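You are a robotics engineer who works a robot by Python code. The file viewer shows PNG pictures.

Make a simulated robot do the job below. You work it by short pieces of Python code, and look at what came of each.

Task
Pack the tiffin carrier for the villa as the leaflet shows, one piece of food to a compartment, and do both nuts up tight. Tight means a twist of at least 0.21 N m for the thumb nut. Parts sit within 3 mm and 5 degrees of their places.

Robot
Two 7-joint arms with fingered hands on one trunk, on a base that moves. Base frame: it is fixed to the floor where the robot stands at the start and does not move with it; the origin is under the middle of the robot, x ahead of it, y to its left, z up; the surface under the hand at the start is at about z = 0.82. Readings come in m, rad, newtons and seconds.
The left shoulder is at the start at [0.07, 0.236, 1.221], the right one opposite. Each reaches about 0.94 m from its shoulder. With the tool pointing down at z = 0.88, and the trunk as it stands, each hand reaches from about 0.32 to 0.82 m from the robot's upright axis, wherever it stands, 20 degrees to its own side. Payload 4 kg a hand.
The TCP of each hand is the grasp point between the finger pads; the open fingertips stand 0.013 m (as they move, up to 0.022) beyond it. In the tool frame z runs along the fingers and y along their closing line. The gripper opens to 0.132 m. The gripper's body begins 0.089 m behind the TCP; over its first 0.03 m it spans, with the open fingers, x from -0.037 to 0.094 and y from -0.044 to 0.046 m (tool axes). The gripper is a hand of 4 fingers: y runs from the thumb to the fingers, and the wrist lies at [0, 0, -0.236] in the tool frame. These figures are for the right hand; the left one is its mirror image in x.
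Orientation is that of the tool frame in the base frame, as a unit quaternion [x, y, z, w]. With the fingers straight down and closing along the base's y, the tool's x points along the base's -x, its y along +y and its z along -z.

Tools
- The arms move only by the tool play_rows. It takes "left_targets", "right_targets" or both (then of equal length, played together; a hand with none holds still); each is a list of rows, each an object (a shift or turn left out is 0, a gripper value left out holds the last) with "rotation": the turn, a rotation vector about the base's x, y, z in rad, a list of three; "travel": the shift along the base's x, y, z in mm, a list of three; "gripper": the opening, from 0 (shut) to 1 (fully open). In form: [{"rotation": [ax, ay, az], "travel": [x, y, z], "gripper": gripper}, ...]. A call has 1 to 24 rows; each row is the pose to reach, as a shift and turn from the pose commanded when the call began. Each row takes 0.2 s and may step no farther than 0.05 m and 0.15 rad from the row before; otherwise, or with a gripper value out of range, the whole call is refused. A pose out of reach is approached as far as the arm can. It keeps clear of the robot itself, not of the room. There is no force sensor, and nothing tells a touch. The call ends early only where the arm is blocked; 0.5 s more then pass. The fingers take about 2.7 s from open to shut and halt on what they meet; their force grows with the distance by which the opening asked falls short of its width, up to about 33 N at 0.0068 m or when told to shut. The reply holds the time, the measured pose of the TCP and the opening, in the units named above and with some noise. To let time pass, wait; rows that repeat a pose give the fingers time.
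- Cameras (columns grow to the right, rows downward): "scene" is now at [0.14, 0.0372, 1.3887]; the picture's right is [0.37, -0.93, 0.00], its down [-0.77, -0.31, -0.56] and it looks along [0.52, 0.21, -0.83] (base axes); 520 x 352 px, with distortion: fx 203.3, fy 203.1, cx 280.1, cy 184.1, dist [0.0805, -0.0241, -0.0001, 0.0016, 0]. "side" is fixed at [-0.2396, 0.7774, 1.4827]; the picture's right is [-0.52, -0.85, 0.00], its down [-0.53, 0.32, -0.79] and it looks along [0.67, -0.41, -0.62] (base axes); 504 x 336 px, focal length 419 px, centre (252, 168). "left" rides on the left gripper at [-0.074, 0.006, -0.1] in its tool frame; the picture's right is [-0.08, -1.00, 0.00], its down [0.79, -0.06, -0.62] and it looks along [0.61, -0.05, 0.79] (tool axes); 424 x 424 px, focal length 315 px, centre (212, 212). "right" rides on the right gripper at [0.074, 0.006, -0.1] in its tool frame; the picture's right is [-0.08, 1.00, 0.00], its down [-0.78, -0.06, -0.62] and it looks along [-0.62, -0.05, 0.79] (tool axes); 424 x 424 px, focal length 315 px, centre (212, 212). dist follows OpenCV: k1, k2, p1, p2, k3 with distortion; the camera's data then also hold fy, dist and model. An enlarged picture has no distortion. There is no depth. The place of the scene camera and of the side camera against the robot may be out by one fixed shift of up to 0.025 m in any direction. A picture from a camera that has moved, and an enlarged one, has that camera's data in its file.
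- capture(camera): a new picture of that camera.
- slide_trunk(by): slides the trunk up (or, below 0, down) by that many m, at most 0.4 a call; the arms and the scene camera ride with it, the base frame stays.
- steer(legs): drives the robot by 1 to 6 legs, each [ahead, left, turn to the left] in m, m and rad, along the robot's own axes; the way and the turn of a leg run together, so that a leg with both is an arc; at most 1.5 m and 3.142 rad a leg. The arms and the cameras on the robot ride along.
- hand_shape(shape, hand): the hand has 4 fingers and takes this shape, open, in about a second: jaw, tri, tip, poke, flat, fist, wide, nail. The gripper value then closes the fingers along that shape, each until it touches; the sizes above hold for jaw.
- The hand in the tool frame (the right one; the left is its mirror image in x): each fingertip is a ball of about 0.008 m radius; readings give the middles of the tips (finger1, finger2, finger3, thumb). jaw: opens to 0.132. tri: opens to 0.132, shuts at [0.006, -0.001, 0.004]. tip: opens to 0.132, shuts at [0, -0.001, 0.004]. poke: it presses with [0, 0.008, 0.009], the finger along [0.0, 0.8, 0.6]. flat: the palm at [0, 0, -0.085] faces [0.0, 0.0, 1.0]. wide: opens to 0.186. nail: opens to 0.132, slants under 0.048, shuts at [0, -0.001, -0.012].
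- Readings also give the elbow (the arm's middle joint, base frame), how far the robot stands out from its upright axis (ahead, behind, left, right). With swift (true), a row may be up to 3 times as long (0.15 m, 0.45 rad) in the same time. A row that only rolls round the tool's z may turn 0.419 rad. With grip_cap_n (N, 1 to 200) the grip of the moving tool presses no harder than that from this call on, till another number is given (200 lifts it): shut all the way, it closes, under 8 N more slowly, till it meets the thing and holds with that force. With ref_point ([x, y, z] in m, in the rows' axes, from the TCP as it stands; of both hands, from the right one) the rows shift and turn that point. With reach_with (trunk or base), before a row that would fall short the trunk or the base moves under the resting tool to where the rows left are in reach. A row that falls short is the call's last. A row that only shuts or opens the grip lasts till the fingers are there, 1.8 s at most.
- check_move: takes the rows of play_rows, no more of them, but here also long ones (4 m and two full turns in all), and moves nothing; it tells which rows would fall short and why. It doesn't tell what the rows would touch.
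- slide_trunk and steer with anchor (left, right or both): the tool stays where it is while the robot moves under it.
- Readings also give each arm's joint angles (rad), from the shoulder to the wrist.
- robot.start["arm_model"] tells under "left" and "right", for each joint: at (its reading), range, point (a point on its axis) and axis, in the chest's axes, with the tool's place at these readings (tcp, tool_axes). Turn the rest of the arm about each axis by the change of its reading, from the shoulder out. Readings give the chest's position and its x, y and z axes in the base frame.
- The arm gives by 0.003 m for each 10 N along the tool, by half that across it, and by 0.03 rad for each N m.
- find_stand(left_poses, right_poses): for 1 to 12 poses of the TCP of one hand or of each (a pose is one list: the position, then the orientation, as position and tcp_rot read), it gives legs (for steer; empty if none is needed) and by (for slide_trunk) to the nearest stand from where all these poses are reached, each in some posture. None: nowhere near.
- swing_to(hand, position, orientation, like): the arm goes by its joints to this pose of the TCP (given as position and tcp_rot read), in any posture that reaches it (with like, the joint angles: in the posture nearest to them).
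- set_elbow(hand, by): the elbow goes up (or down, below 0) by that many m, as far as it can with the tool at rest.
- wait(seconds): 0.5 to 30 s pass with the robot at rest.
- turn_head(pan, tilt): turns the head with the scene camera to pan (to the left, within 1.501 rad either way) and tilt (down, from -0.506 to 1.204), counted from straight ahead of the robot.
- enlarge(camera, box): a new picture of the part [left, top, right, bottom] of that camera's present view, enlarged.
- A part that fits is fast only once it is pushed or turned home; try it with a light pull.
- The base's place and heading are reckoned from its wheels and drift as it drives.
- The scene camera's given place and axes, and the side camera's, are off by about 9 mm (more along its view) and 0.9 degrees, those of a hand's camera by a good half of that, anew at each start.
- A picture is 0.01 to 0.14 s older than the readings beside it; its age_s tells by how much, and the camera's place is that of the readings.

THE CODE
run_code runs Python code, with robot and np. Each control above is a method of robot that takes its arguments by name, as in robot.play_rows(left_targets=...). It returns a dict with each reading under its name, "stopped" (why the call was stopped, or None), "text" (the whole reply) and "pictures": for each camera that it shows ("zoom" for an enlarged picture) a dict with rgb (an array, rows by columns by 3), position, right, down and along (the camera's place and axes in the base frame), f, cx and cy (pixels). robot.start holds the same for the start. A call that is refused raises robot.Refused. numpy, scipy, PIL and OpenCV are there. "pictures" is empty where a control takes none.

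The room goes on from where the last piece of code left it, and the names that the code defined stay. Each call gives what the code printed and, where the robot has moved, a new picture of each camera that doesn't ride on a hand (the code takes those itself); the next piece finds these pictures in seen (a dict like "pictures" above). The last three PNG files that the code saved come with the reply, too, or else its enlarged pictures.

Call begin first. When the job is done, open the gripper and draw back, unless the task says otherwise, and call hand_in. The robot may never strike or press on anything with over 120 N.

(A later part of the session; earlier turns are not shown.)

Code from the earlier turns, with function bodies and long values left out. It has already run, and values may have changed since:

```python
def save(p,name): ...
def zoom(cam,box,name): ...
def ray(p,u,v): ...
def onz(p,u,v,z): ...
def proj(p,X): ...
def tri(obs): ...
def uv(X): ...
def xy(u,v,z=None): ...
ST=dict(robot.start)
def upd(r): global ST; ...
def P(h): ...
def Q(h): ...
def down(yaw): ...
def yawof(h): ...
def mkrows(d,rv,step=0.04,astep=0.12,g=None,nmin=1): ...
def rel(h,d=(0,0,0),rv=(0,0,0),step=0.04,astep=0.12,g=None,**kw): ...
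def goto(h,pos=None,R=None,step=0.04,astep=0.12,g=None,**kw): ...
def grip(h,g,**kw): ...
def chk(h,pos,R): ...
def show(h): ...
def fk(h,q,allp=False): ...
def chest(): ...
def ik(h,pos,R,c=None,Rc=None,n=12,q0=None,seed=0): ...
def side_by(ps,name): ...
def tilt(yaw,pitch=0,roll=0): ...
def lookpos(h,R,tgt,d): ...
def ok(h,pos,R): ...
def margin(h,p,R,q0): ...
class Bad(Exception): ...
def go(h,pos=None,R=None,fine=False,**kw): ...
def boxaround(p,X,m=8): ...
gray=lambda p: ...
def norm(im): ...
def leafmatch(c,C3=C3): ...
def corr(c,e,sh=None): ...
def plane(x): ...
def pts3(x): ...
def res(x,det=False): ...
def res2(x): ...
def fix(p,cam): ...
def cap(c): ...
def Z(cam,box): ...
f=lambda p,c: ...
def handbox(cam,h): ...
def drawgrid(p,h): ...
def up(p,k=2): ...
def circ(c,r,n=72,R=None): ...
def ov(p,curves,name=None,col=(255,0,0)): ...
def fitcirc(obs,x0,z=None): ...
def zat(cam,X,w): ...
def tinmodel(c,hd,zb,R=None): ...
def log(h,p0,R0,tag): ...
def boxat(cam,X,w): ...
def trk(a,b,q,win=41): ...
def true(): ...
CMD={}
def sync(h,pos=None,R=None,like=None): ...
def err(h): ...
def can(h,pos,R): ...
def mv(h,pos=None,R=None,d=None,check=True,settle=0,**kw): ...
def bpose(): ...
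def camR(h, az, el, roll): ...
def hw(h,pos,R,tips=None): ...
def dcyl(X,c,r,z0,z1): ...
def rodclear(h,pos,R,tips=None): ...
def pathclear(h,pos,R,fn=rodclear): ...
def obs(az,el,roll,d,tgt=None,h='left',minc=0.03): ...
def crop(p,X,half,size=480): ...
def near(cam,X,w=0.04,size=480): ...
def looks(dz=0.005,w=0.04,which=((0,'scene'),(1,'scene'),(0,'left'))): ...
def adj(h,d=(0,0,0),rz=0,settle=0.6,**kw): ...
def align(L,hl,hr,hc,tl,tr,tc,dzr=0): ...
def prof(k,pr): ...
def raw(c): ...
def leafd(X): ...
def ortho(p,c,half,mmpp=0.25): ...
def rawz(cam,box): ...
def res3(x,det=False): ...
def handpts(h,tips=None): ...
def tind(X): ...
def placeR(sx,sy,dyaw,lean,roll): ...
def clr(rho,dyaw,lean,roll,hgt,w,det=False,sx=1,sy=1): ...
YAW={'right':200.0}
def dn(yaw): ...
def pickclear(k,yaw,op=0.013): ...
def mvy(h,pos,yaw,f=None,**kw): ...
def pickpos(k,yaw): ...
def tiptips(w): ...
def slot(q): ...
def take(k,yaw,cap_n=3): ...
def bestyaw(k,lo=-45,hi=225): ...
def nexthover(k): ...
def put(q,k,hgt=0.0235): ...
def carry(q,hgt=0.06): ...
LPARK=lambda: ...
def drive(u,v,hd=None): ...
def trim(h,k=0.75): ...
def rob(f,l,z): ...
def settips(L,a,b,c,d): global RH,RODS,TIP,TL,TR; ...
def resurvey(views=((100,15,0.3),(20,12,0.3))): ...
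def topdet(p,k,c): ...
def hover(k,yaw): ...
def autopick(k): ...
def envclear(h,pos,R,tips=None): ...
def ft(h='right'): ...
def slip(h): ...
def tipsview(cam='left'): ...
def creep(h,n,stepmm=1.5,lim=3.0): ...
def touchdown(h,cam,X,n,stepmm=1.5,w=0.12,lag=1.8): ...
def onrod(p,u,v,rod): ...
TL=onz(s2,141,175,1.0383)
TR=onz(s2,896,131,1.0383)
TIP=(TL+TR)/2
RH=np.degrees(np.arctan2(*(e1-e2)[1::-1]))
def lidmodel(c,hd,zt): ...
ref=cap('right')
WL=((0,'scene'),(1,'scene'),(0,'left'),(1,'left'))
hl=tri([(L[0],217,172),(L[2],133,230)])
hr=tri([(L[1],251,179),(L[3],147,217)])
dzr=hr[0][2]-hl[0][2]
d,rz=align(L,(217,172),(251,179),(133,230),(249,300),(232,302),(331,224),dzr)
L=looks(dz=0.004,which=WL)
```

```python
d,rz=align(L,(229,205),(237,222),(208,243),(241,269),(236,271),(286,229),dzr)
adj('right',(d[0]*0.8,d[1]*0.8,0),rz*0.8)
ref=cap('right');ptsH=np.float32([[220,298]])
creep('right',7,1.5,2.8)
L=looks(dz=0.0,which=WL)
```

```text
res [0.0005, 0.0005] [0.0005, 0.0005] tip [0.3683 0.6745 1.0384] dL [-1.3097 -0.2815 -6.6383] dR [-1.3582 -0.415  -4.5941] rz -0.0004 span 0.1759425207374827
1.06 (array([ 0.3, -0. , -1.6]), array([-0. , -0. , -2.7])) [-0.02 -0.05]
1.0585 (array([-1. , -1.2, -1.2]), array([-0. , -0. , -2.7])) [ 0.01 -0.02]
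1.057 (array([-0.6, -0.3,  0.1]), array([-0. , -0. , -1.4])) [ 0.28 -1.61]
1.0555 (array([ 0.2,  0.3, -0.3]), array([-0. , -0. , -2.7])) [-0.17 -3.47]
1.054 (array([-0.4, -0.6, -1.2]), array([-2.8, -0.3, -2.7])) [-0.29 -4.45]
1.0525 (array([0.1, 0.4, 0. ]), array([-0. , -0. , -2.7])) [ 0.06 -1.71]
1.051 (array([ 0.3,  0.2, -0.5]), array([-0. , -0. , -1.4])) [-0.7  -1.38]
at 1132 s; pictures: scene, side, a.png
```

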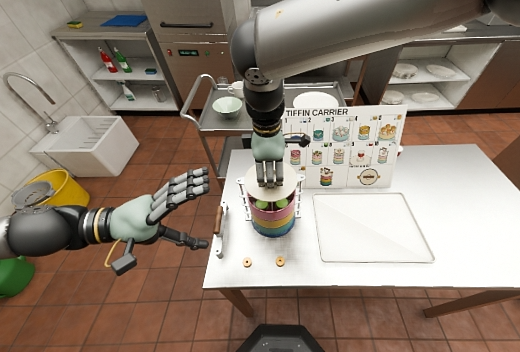

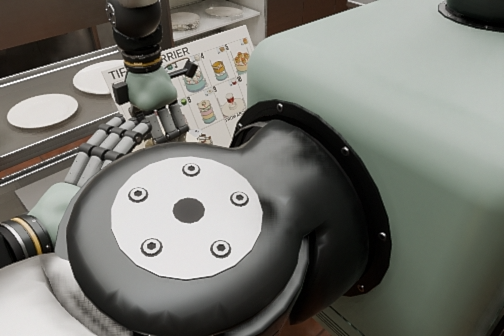

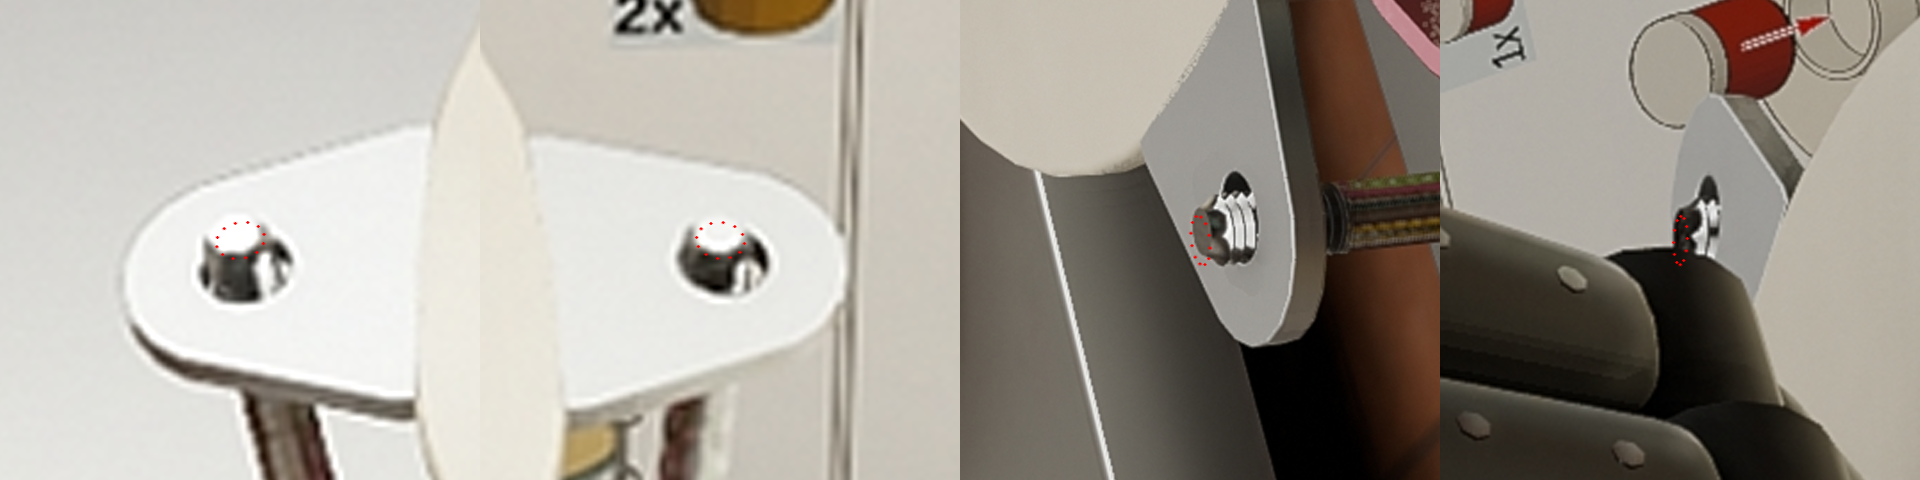

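```python
adj('right',(0.2,0.5,0))
creep('right',9,1.5,2.5)
L2=[near('scene',TL+[0,0,-.012],0.05),near('scene',TR+[0,0,-.012],0.05),near('left',TL+[0,0,-.012],0.05),cap('right')]
side_by(L2,'a.png')
```

```text
1.0495 (array([ 0.3, -1.4, -0.7]), array([-0. , -0. , -2.7])) [-0.12 -1.88]
1.048 (array([-0.7,  0.4,  0.6]), array([-0. , -0. , -2.7])) [-0.17 -2.27]
1.0465 (array([-0.6, -0.9, -0.1]), array([-0. , -0. , -1.4])) [-0.3  -2.25]
1.045 (array([-0.7, -0.1, -0.2]), array([-0. , -0. , -1.4])) [-0.28 -1.61]
1.0435 (array([ 0.3, -0.9, -0.9]), array([-0. , -0. , -2.7])) [-0.16 -1.71]
1.042 (array([-0.4,  0.2, -1.6]), array([-0. , -0. , -1.4])) [-0.18 -1.65]
1.0405 (array([-0.1,  0.3, -0.4]), array([-0. , -0. , -2.7])) [-0.17 -1.88]
1.039 (array([0.1, 1.1, 2.1]), array([-0. , -0. , -1.4])) [ 1.18 -4.24]
1.0375 (array([0.9, 0.3, 0.7]), array([-0. , -0. , -2.7])) [-0.47 -2.1 ]
at 1142 s; pictures: scene, side, a.png
```

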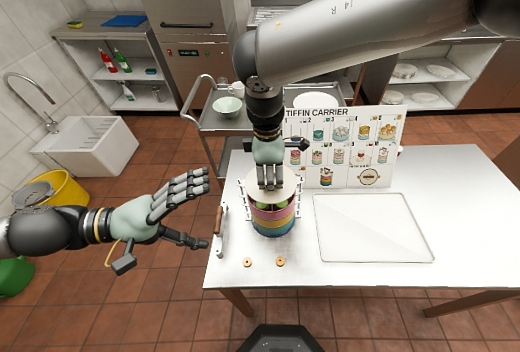

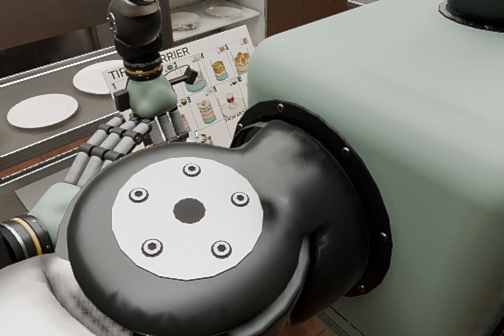

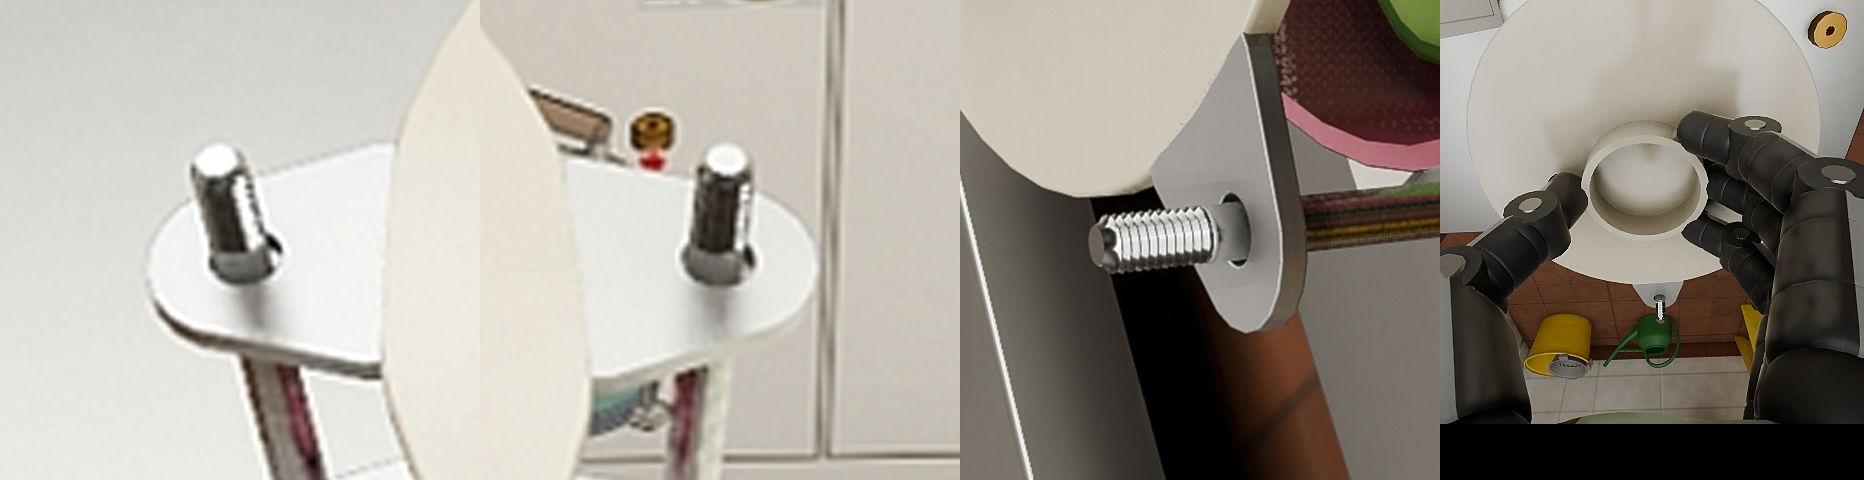

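```python
assert creep('right',8,4.0,2.8)
Xd=np.array([*(TL[:2]+0.013*np.array([-np.sin(np.radians(RH)),np.cos(np.radians(RH))])*0+ (TIP[:2]-TL[:2])*0.15+np.array([-0.013,-0.003])),CMD['right'][0][2]-.017])
A,B=touchdown('right','left',Xd,10,stepmm=1.2,w=0.07,lag=1.6)
side_by([A,B,zat('left',[*TIP[:2],0.98],0.22),cap('right')],'a.png')
```

```text
1.0335 (array([ 1. , -0.1,  1. ]), array([-0. , -0. , -1.4])) [-0.49 -2.09]
1.0295 (array([0.5, 0.6, 0.1]), array([-1.6,  1.2, -2.7])) [-0.36 -2.7 ]
1.0255 (array([0.3, 0.1, 1.2]), array([-0. , -0. , -2.7])) [-0.32 -1.92]
1.0215 (array([ 0.1, -1.2, -0.3]), array([-0. , -0. , -2.7])) [ 0.1  -2.03]
1.0175 (array([ 1.2, -1.1,  0.6]), array([-0. , -0. , -1.4])) [-0.17 -1.93]
1.0135 (array([0.8, 0.4, 0.5]), array([-0. , -0. , -1.4])) [-0.25 -1.93]
1.0095 (array([ 0.4,  0.7, -0.6]), array([-0. , -0. , -1.4])) [-0.26 -2.59]
1.0055 (array([ 0.4, -0.5,  0.1]), array([-0. , -0. , -2.7])) [ 0.25 -2.03]
1.0043 cmd 1.2 moved 1.07 [-1.2 -0.   0.3]
1.0031 cmd 2.4 moved 2.25 [-0.4  0.2 -0.3]
1.0019 cmd 3.5999999999999996 moved 2.96 [-0.9  0.4  0.6]
1.0007 cmd 4.8 moved 4.79 [-1.1  0.7  0.2]
0.9995 cmd 6.0 moved 6.6 [-0.7  0.3  1. ]
0.9983 cmd 7.199999999999999 moved 6.52 [-1.1  1.5 -0.3]
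0.9971 cmd 8.4 moved 6.57 [-1.   1.6  0.7]
at 1157 s; pictures: scene, side, a.png
```

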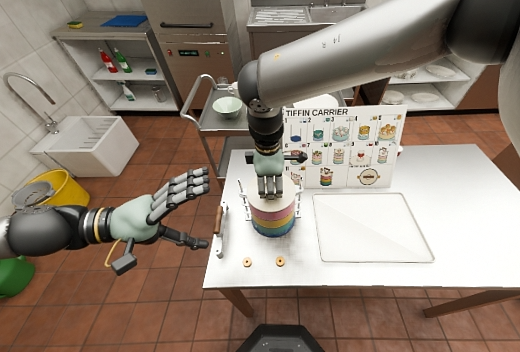

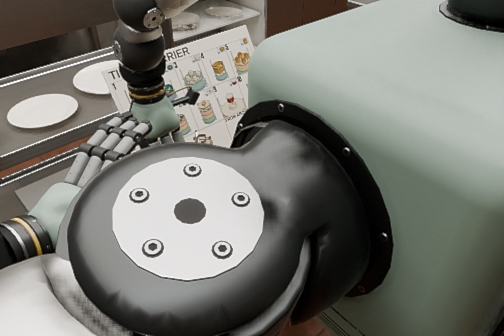

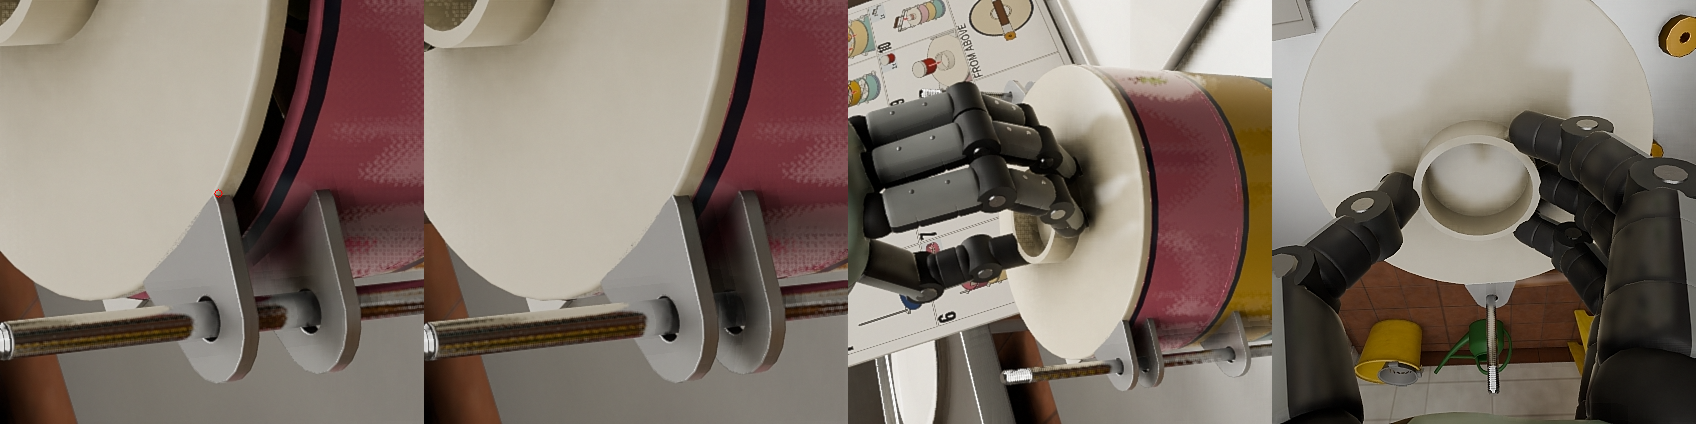

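```python
adj('right',(0,0,1))
grip('right',0.068/0.132);upd(robot.wait(seconds=0.6));print(ft())
mv('right',d=[0,0,0.04],step=0.008,settle=0.5);W=cap('right')
mv('right',[*CMD['right'][0][:2],1.1],step=0.02)
mvy('right',xy(0.46,0.26,1.12),70);grip('right',1)
print(obs(70,8,45,.33,h='right',tgt=[*TIP[:2],0.99]))
a=up(zat('right',[*TIP[:2],0.96],0.2),2);b=up(zat('left',[*TIP[:2],0.96],0.2),2)
side_by([a,b],'a.png');side_by([ov(up(W,1.5),lidmodel(TIP[:2],RH,0.9815)),up(zat('scene',[*TIP[:2],0.96],0.26),1.8)],'b.png')
```

```text
[[43.0, 5.0], [42.0, 5.0], [42.0, 5.0], [-44.0, 4.0]]
0.1140564447673133
at 1170 s; pictures: scene, side, a.png, b.png
```

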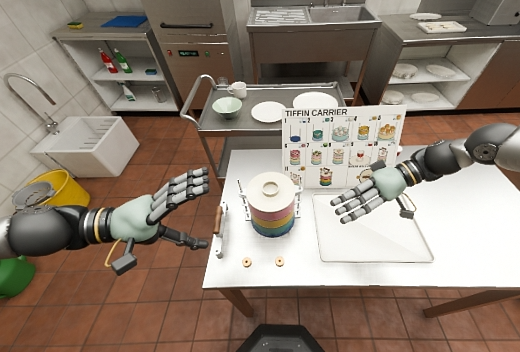

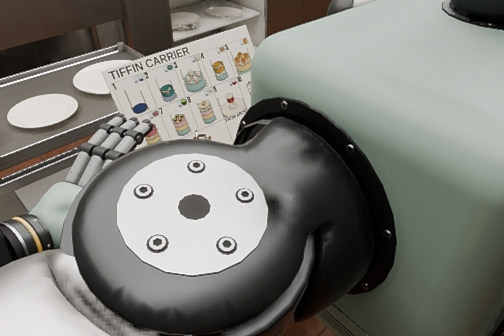

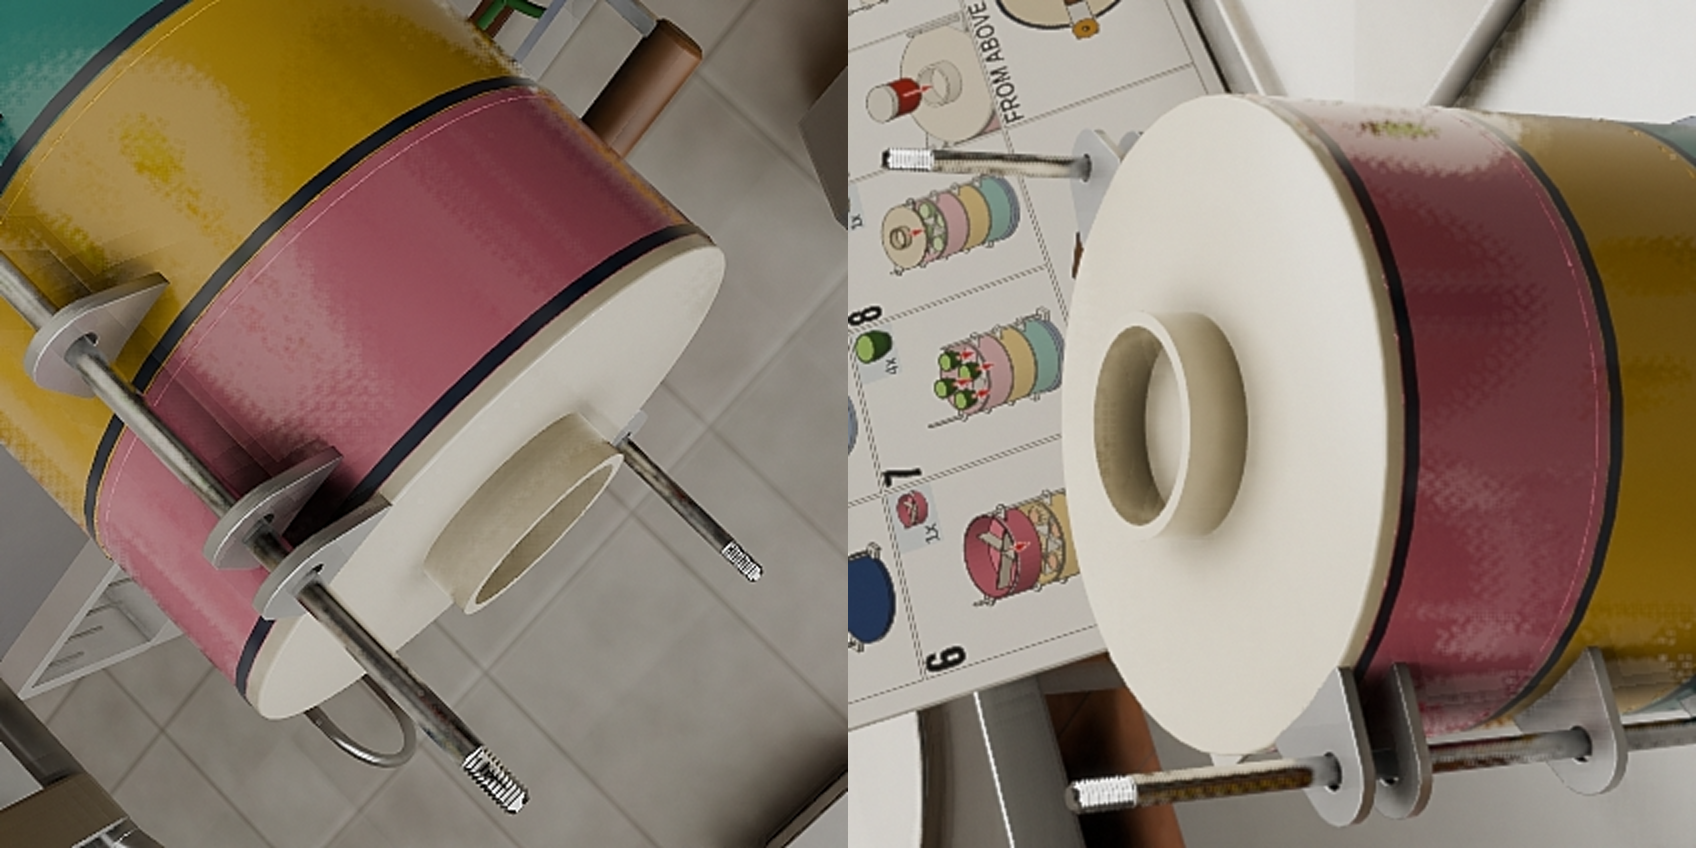

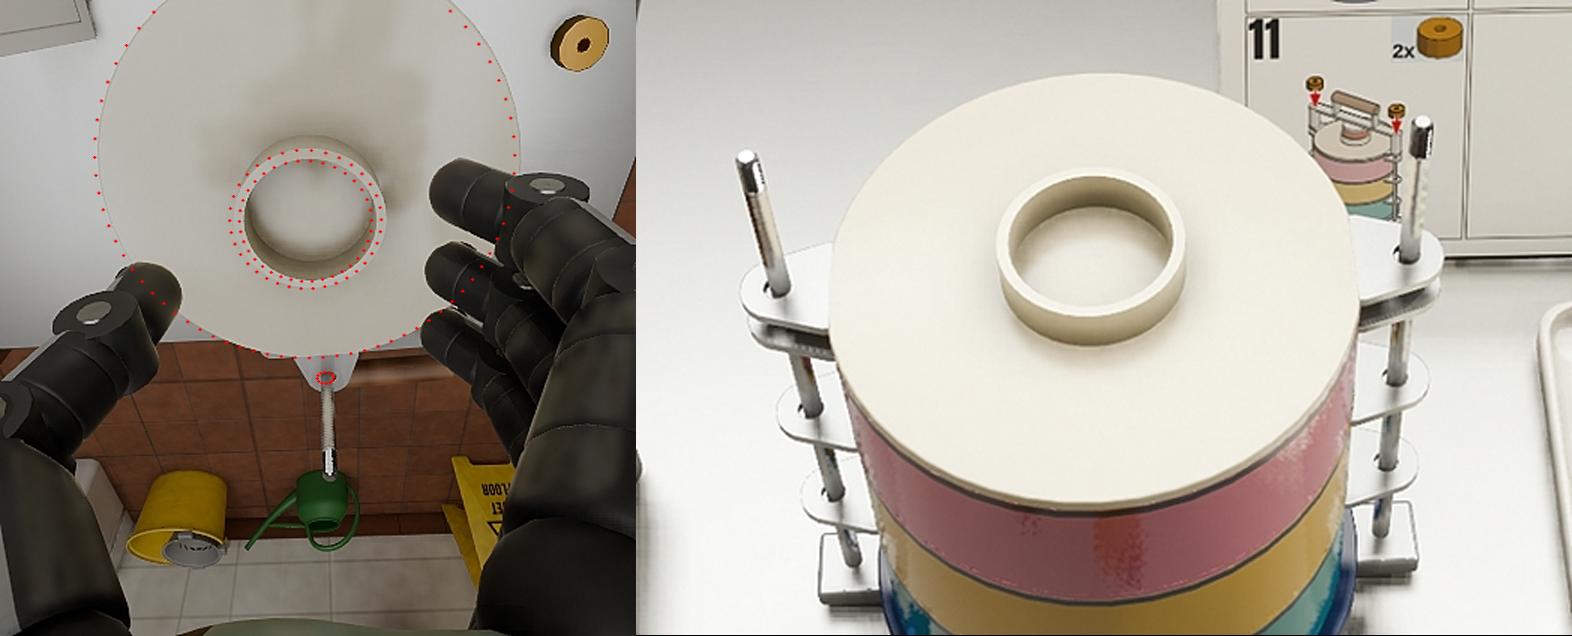

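```python
assert pathclear('right',rob(0.5,-0.24,1.14),down(60),envclear)>0.04
mv('right',rob(0.5,-0.24,1.14),down(60));YAW['right']=60
print(obs(-70,20,-45,.37,minc=0.04))
assert pathclear('left',LPARK(),down(170),envclear)>0.04
mv('left',LPARK(),down(170));YAW['left']=170
drive(-0.04,0.14);drive(0.16,0.14)
for h in CMD: sync(h,*CMD[h])
JC=xy(0.81,-0.025,0.845);V=[]
for yaw,pi,d in [(100,-5,0.25),(20,0,0.24)]:
    R=tilt(yaw,pi);p=lookpos('right',R,JC,d);pc=pathclear('right',p,R,envclear);print(uv(p),p[2],pc);assert pc>0.015
    mv('right',p,R,settle=0.8);V.append(up(zat('right',JC,0.12)));YAW['right']=yaw
side_by(V,'b.png')
```

```text
0.1468079928676457
base [-0.0607  0.1271  0.158 ] [-0.0387  0.1354] [(array([-0.4,  3.1, -0.6]), array([-2.7,  0.7, -0.7])), (array([-2.8,  4.4,  0. ]), array([-2. ,  0.2, -3.7]))]
base [0.1288 0.1638 0.164 ] [0.1543 0.14  ] [(array([-0.7,  2.1, -0.2]), array([-3.7,  2.5, -4. ])), (array([0.2, 1. , 0.3]), array([ 0.2,  2. , -7.7]))]
[ 0.8042 -0.1133] 0.9340697906753794 0.11238176995679093
[ 0.7362 -0.0325] 0.9335657249898548 0.017543481480857343
at 1194 s; pictures: scene, side, b.png
```

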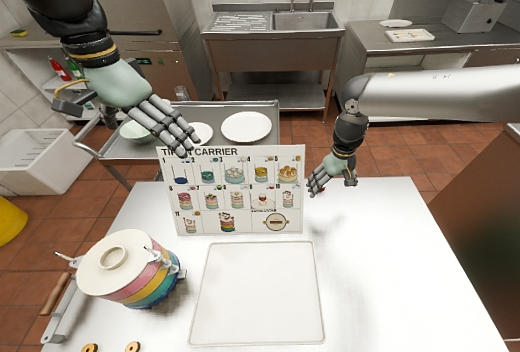

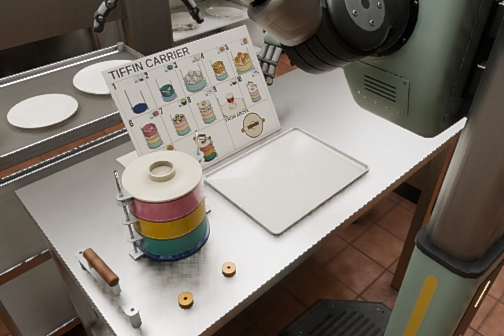

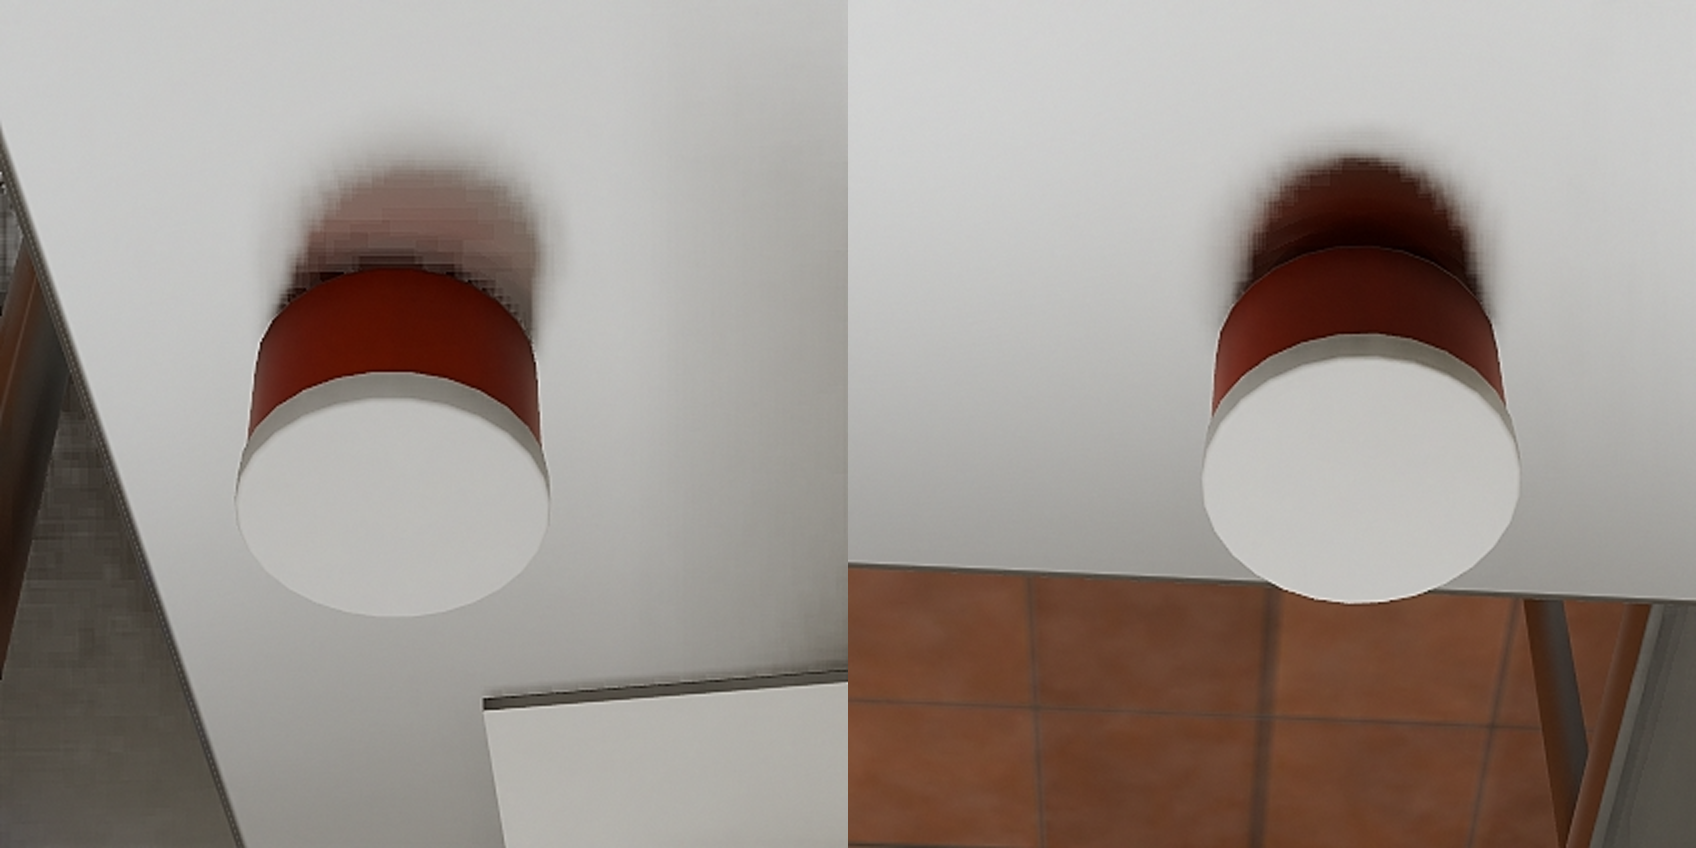

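```python
top=fitcirc([(V[0],237,508),(V[0],549,508),(V[0],393,398),(V[0],393,617),(V[1],1203-848,482),(V[1],1520-848,482),(V[1],1361-848,356),(V[1],1361-848,603)],[.8,.11,.858,.021]);print(top)
JAR=top[0][:2];print(uv(JAR))
print('leaf corner',uv(onz(V[0],484,709,0.824)))
cur=[circ(top[0][:3],top[0][3],36),circ([*JAR,0.820],0.0205,36),circ([*JAR,top[0][2]-.007],top[0][3],36)]
side_by([ov(v,cur) for v in V],'a.png')
```

```text
(array([0.8065, 0.1242, 0.8501, 0.0226]), array([-0.6,  0.2,  0.6, -0.2, -0.4,  0.1, -0.3,  0.6,  0. ]))
[ 0.8159 -0.012 ]
leaf corner [0.8074 0.0687]
at 1194 s; pictures: a.png
```

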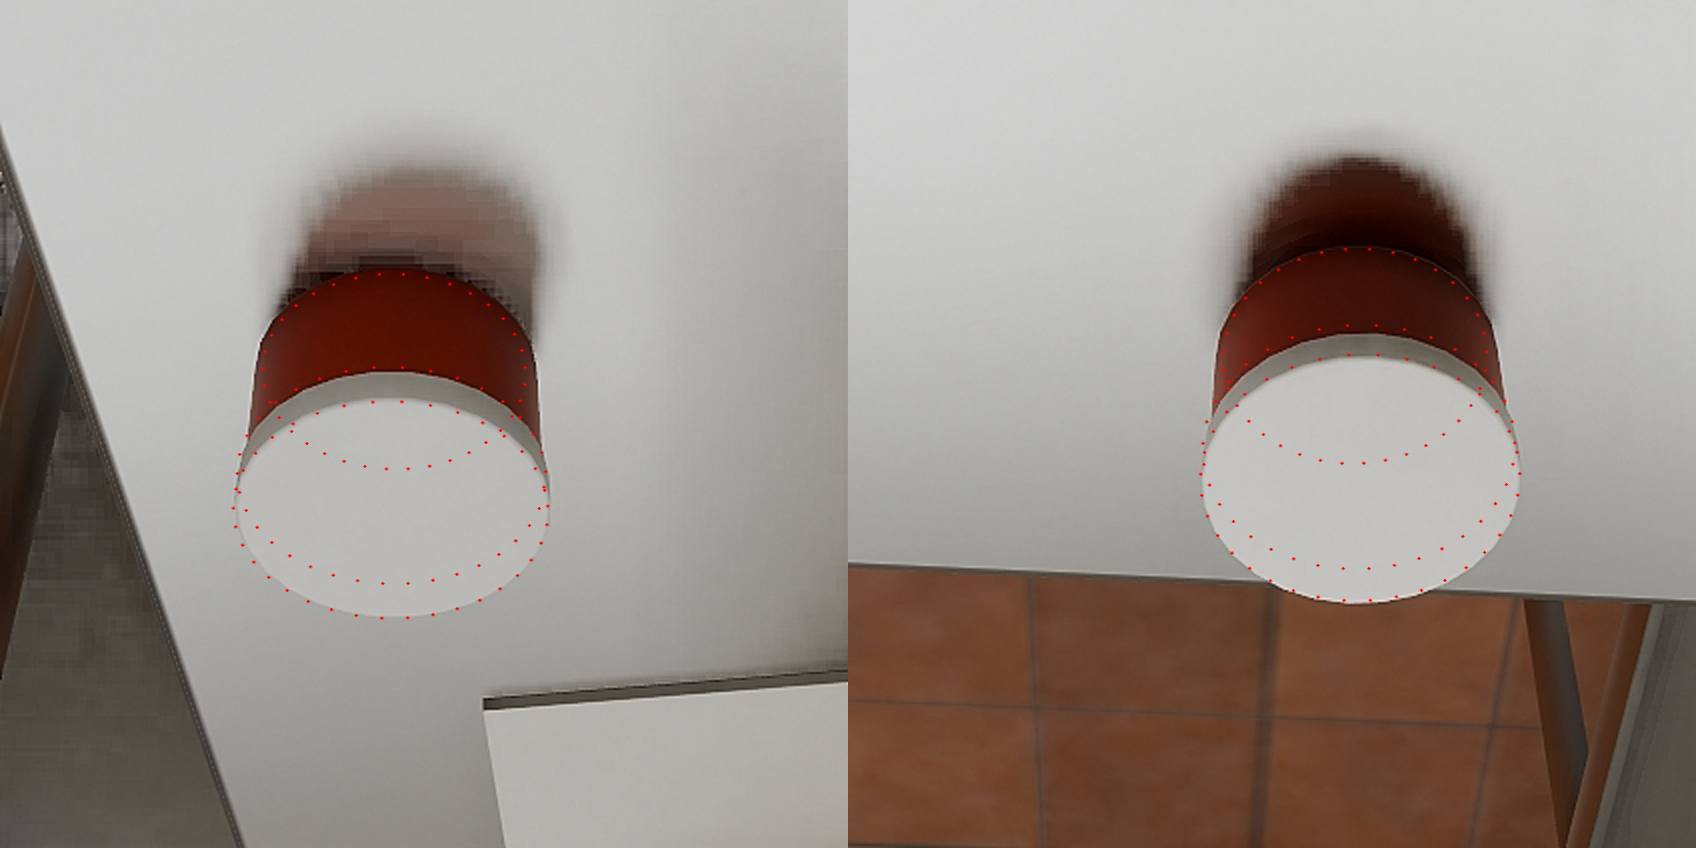

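```python
mv('right',d=[0.012,-0.07,0.01]);grip('right',0.064/0.132)
mvy('right',CMD['right'][0],100)
pc=pathclear('right',[*JAR,0.92],down(100),envclear);print(pc,envclear('right',[*JAR,0.85],down(100)));assert pc>0.015
mv('right',[*JAR,0.92],settle=0.5);sync('right',[*JAR,0.91],down(100));mv('right',[*JAR,0.885],step=0.007,settle=0.7);print(err('right'))
h1=up(cap('right'));ov(h1,[circ([*JAR,0.8501],0.0226,36)],'a.png');
```

```text
0.050492399995995536 0.04938050378597816
(array([ 0.2, -1.6, -0.6]), array([-0. , -0. , -0.4]))
at 1206 s; pictures: scene, side, a.png
```

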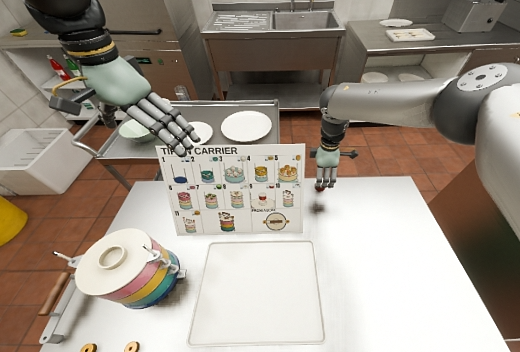

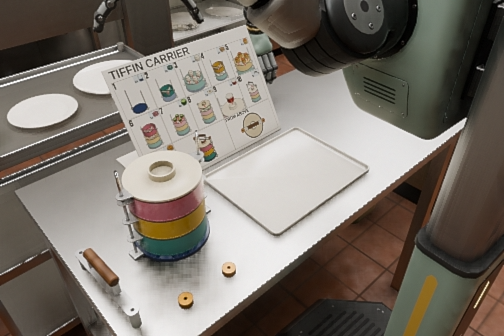

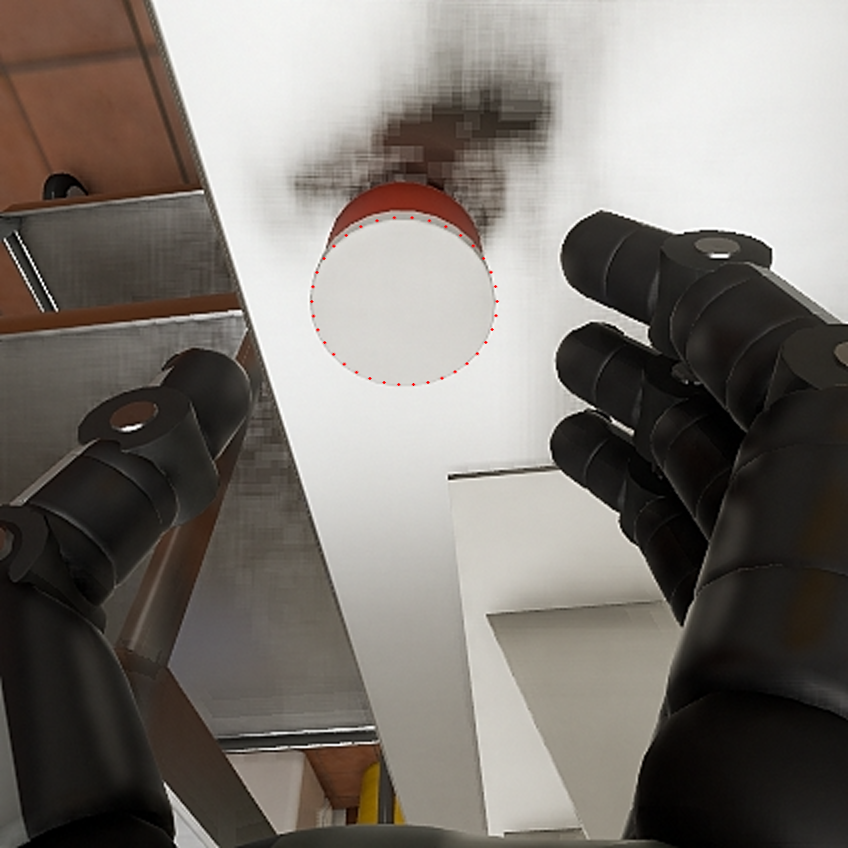

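```python
trim('right',0.5)
mv('right',[*JAR,0.86],step=0.006,settle=0.5);print(err('right'))
mv('right',[*JAR,0.8495],step=0.003,settle=0.5);print(err('right'));A=cap('right')
grip('right',0.1,grip_cap_n=8);upd(robot.wait(seconds=2));print(ST['right_grip_width'],ST['right_fingertips']);B=cap('right')
mv('right',d=[0,0,0.006],step=0.0015,settle=0.8);mv('right',d=[0,0,0.014],step=0.004,settle=0.8);print(err('right'),ST['right_grip_width'],ft())
side_by([A,B,cap('right'),zat('scene',[*JAR,0.86],0.15)],'a.png')
```

```text
(array([ 0.1, -0. ,  0.4]), array([-0. , -0. , -0.4]))
(array([ 0.9,  1.5, -0.9]), array([-0. , -0. , -0.4]))
0.0362 [[0.0229, 0.0225, 0.0051], [-0.0005, 0.0303, 0.0056], [-0.0231, 0.0209, 0.0035], [0.0003, -0.0291, 0.0022]]
(array([ 1.1,  0.1, -0.5]), array([-0. , -0. , -0.4])) 0.0364 [[22.0, 6.0], [29.0, 5.0], [21.0, 4.0], [-29.0, 2.0]]
at 1217 s; pictures: scene, side, a.png
```

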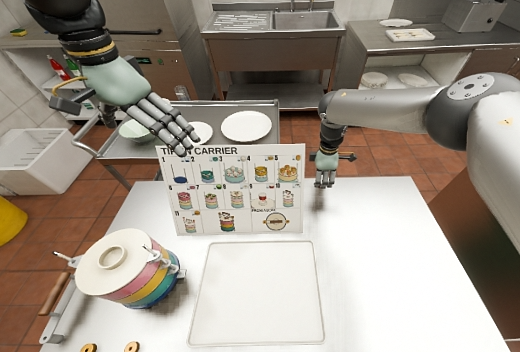

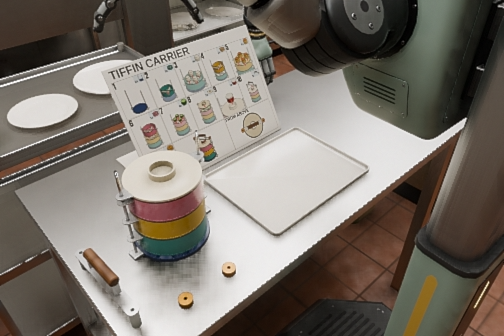

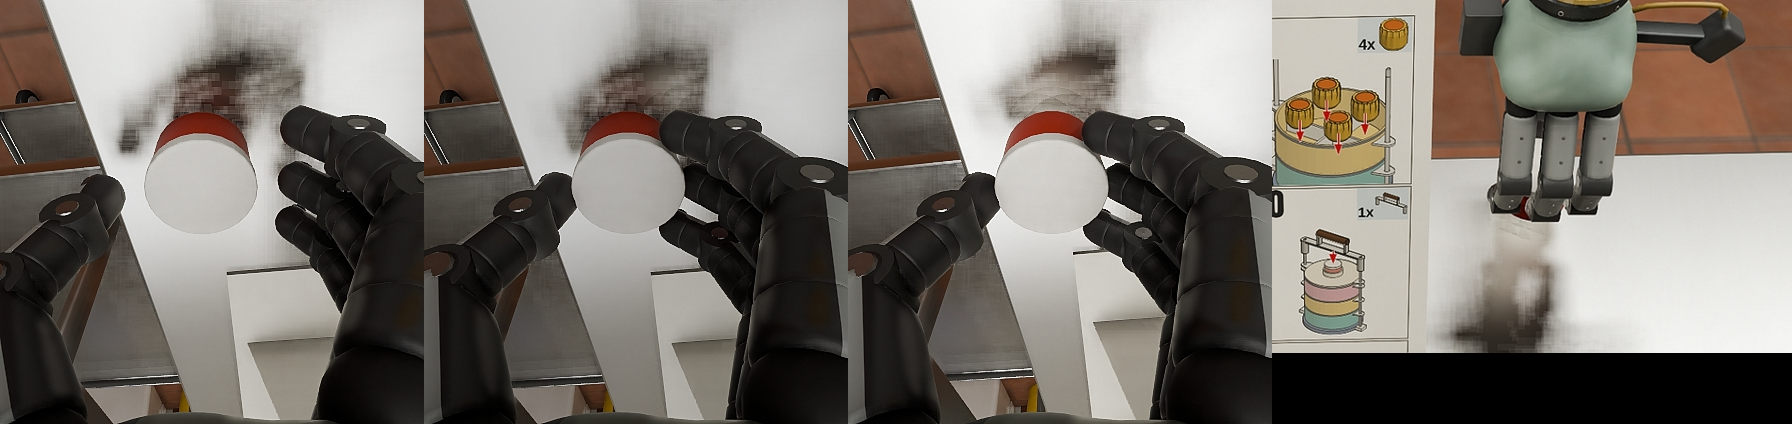

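```python
JREF=cap('right')
mv('right',d=[0,-0.03,0.1],step=0.02)
pc=pathclear('right',rob(0.52,-0.24,1.13),down(100),envclear);print(pc);assert pc>0.02
mvy('right',rob(0.52,-0.24,1.13),100,step=0.03)
drive(-0.04,0.14);drive(-0.04,0.50)
for h in CMD: sync(h,*CMD[h])
print(obs(-70,20,-45,.37,minc=0.04));print(obs(-60,15,-70,.33,tgt=[*TIP[:2],1.01]))
RG=np.array([*TIP[:2],0.9955])
L=[near('scene',RG,0.08,640),near('left',RG,0.08,640)]
side_by([ov(l,[circ(RG,.026,36),circ(RG,.0227,36)]) for l in L]+[cap('right')],'b.png')
Lt=tipsview('left')
```

```text
0.05435929792036698
base [-0.0518  0.1345  0.163 ] [-0.0286  0.1413] [(array([ 0.3, -1.4,  2.2]), array([-0.2,  2.8, -2.2])), (array([-1. , -0.6,  0.2]), array([-1.7,  4.2,  1.3]))]
base [-0.1218  0.4871  0.161 ] [-0.0389  0.5006] [(array([1.3, 0.5, 1.8]), array([-0.2,  2.8, -0.2])), (array([-1.9, -0.5,  0.5]), array([-1.6,  4.2,  3.3]))]
0.1662458823835999
0.13368085885977338
at 1235 s; pictures: scene, side, b.png, a.png
```

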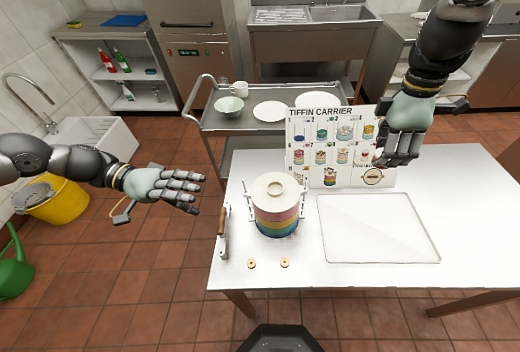

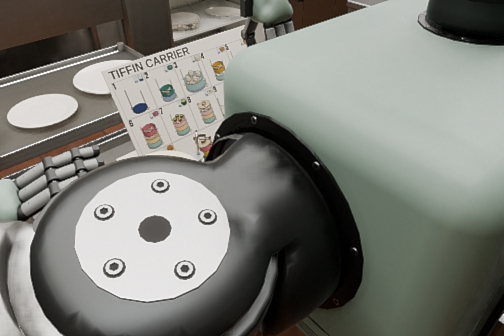

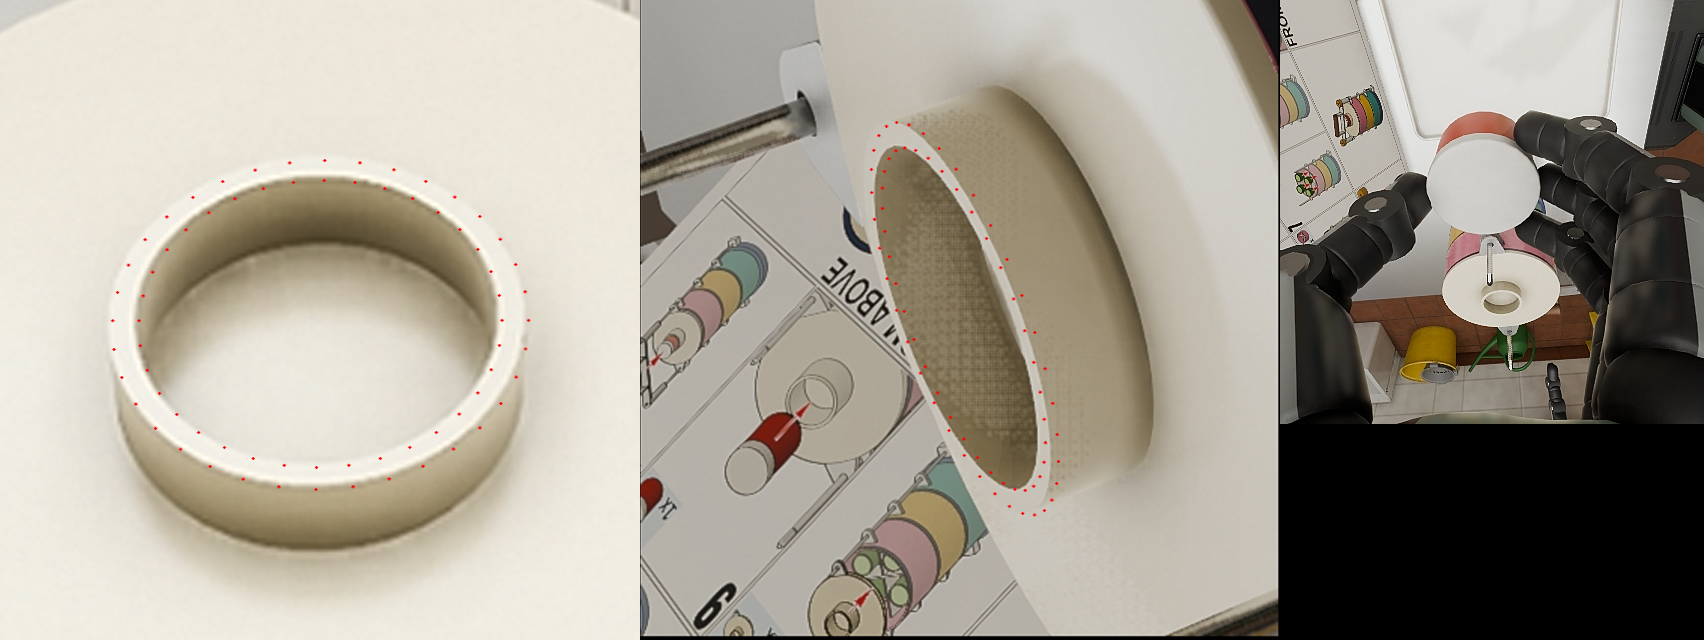

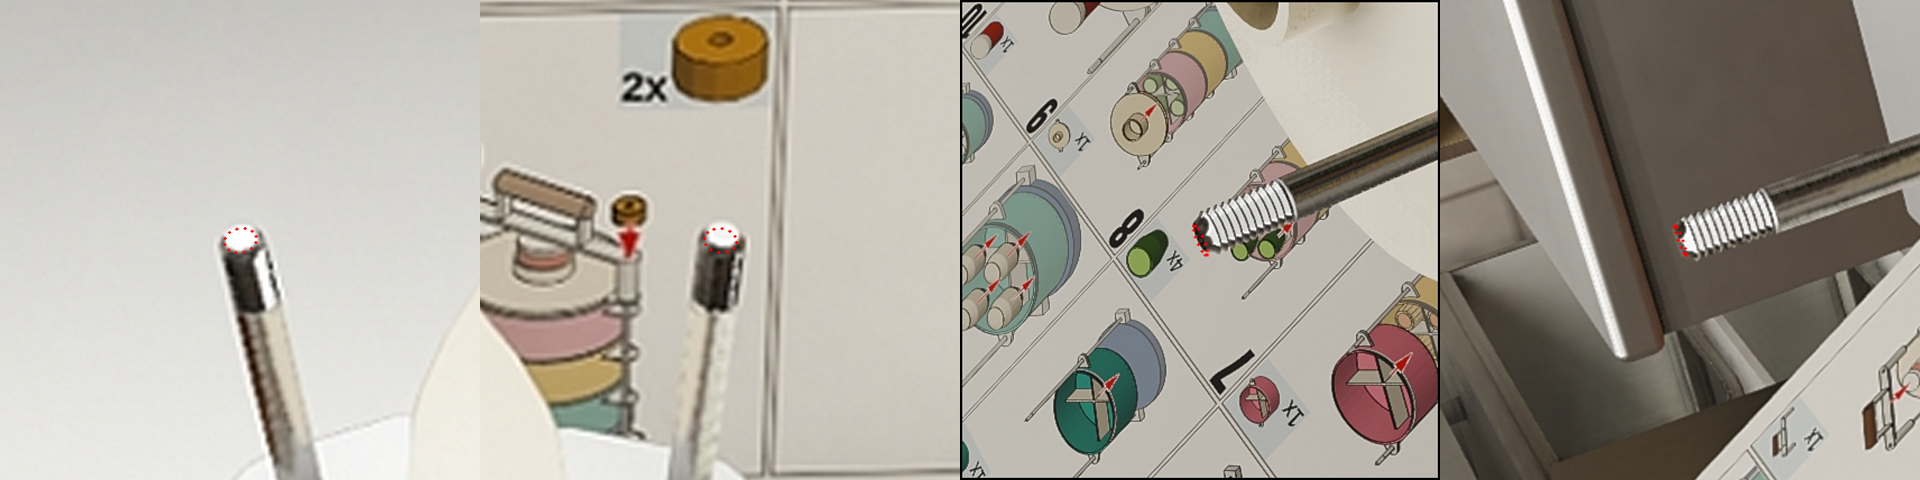

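```python
RG=RG+[0.0002,0.0004,0.0005];YJ=RH+90
mvy('right',[RG[0],RG[1]-.001,1.11],YJ,step=0.03,astep=0.1,settle=0.5)
pc=pathclear('right',[RG[0],RG[1],1.008],down(YJ),envclear);print(pc);assert pc>0.008
mv('right',[*CMD['right'][0][:2],1.030],step=0.008,settle=0.8);print(err('right'),ft())
def jarlook():
    L=[near('scene',RG+[0,0,.008],0.08,640),near('left',RG+[0,0,.008],0.08,640),near('right',RG+[0,0,.008],0.08,640)]
    zb=P('right')[2]-.0295
    side_by([ov(l,[circ(RG,.026,36),circ([RG[0],RG[1],zb],.0215,36)]) for l in L],'a.png');return L
L=jarlook()
```

```text
0.020524112149232165
(array([-0.7, -0.4, -0.2]), array([-2.2,  1.7, -2.8])) [[22.0, 6.0], [29.0, 5.0], [21.0, 4.0], [-29.0, 2.0]]
at 1244 s; pictures: scene, side, a.png
```

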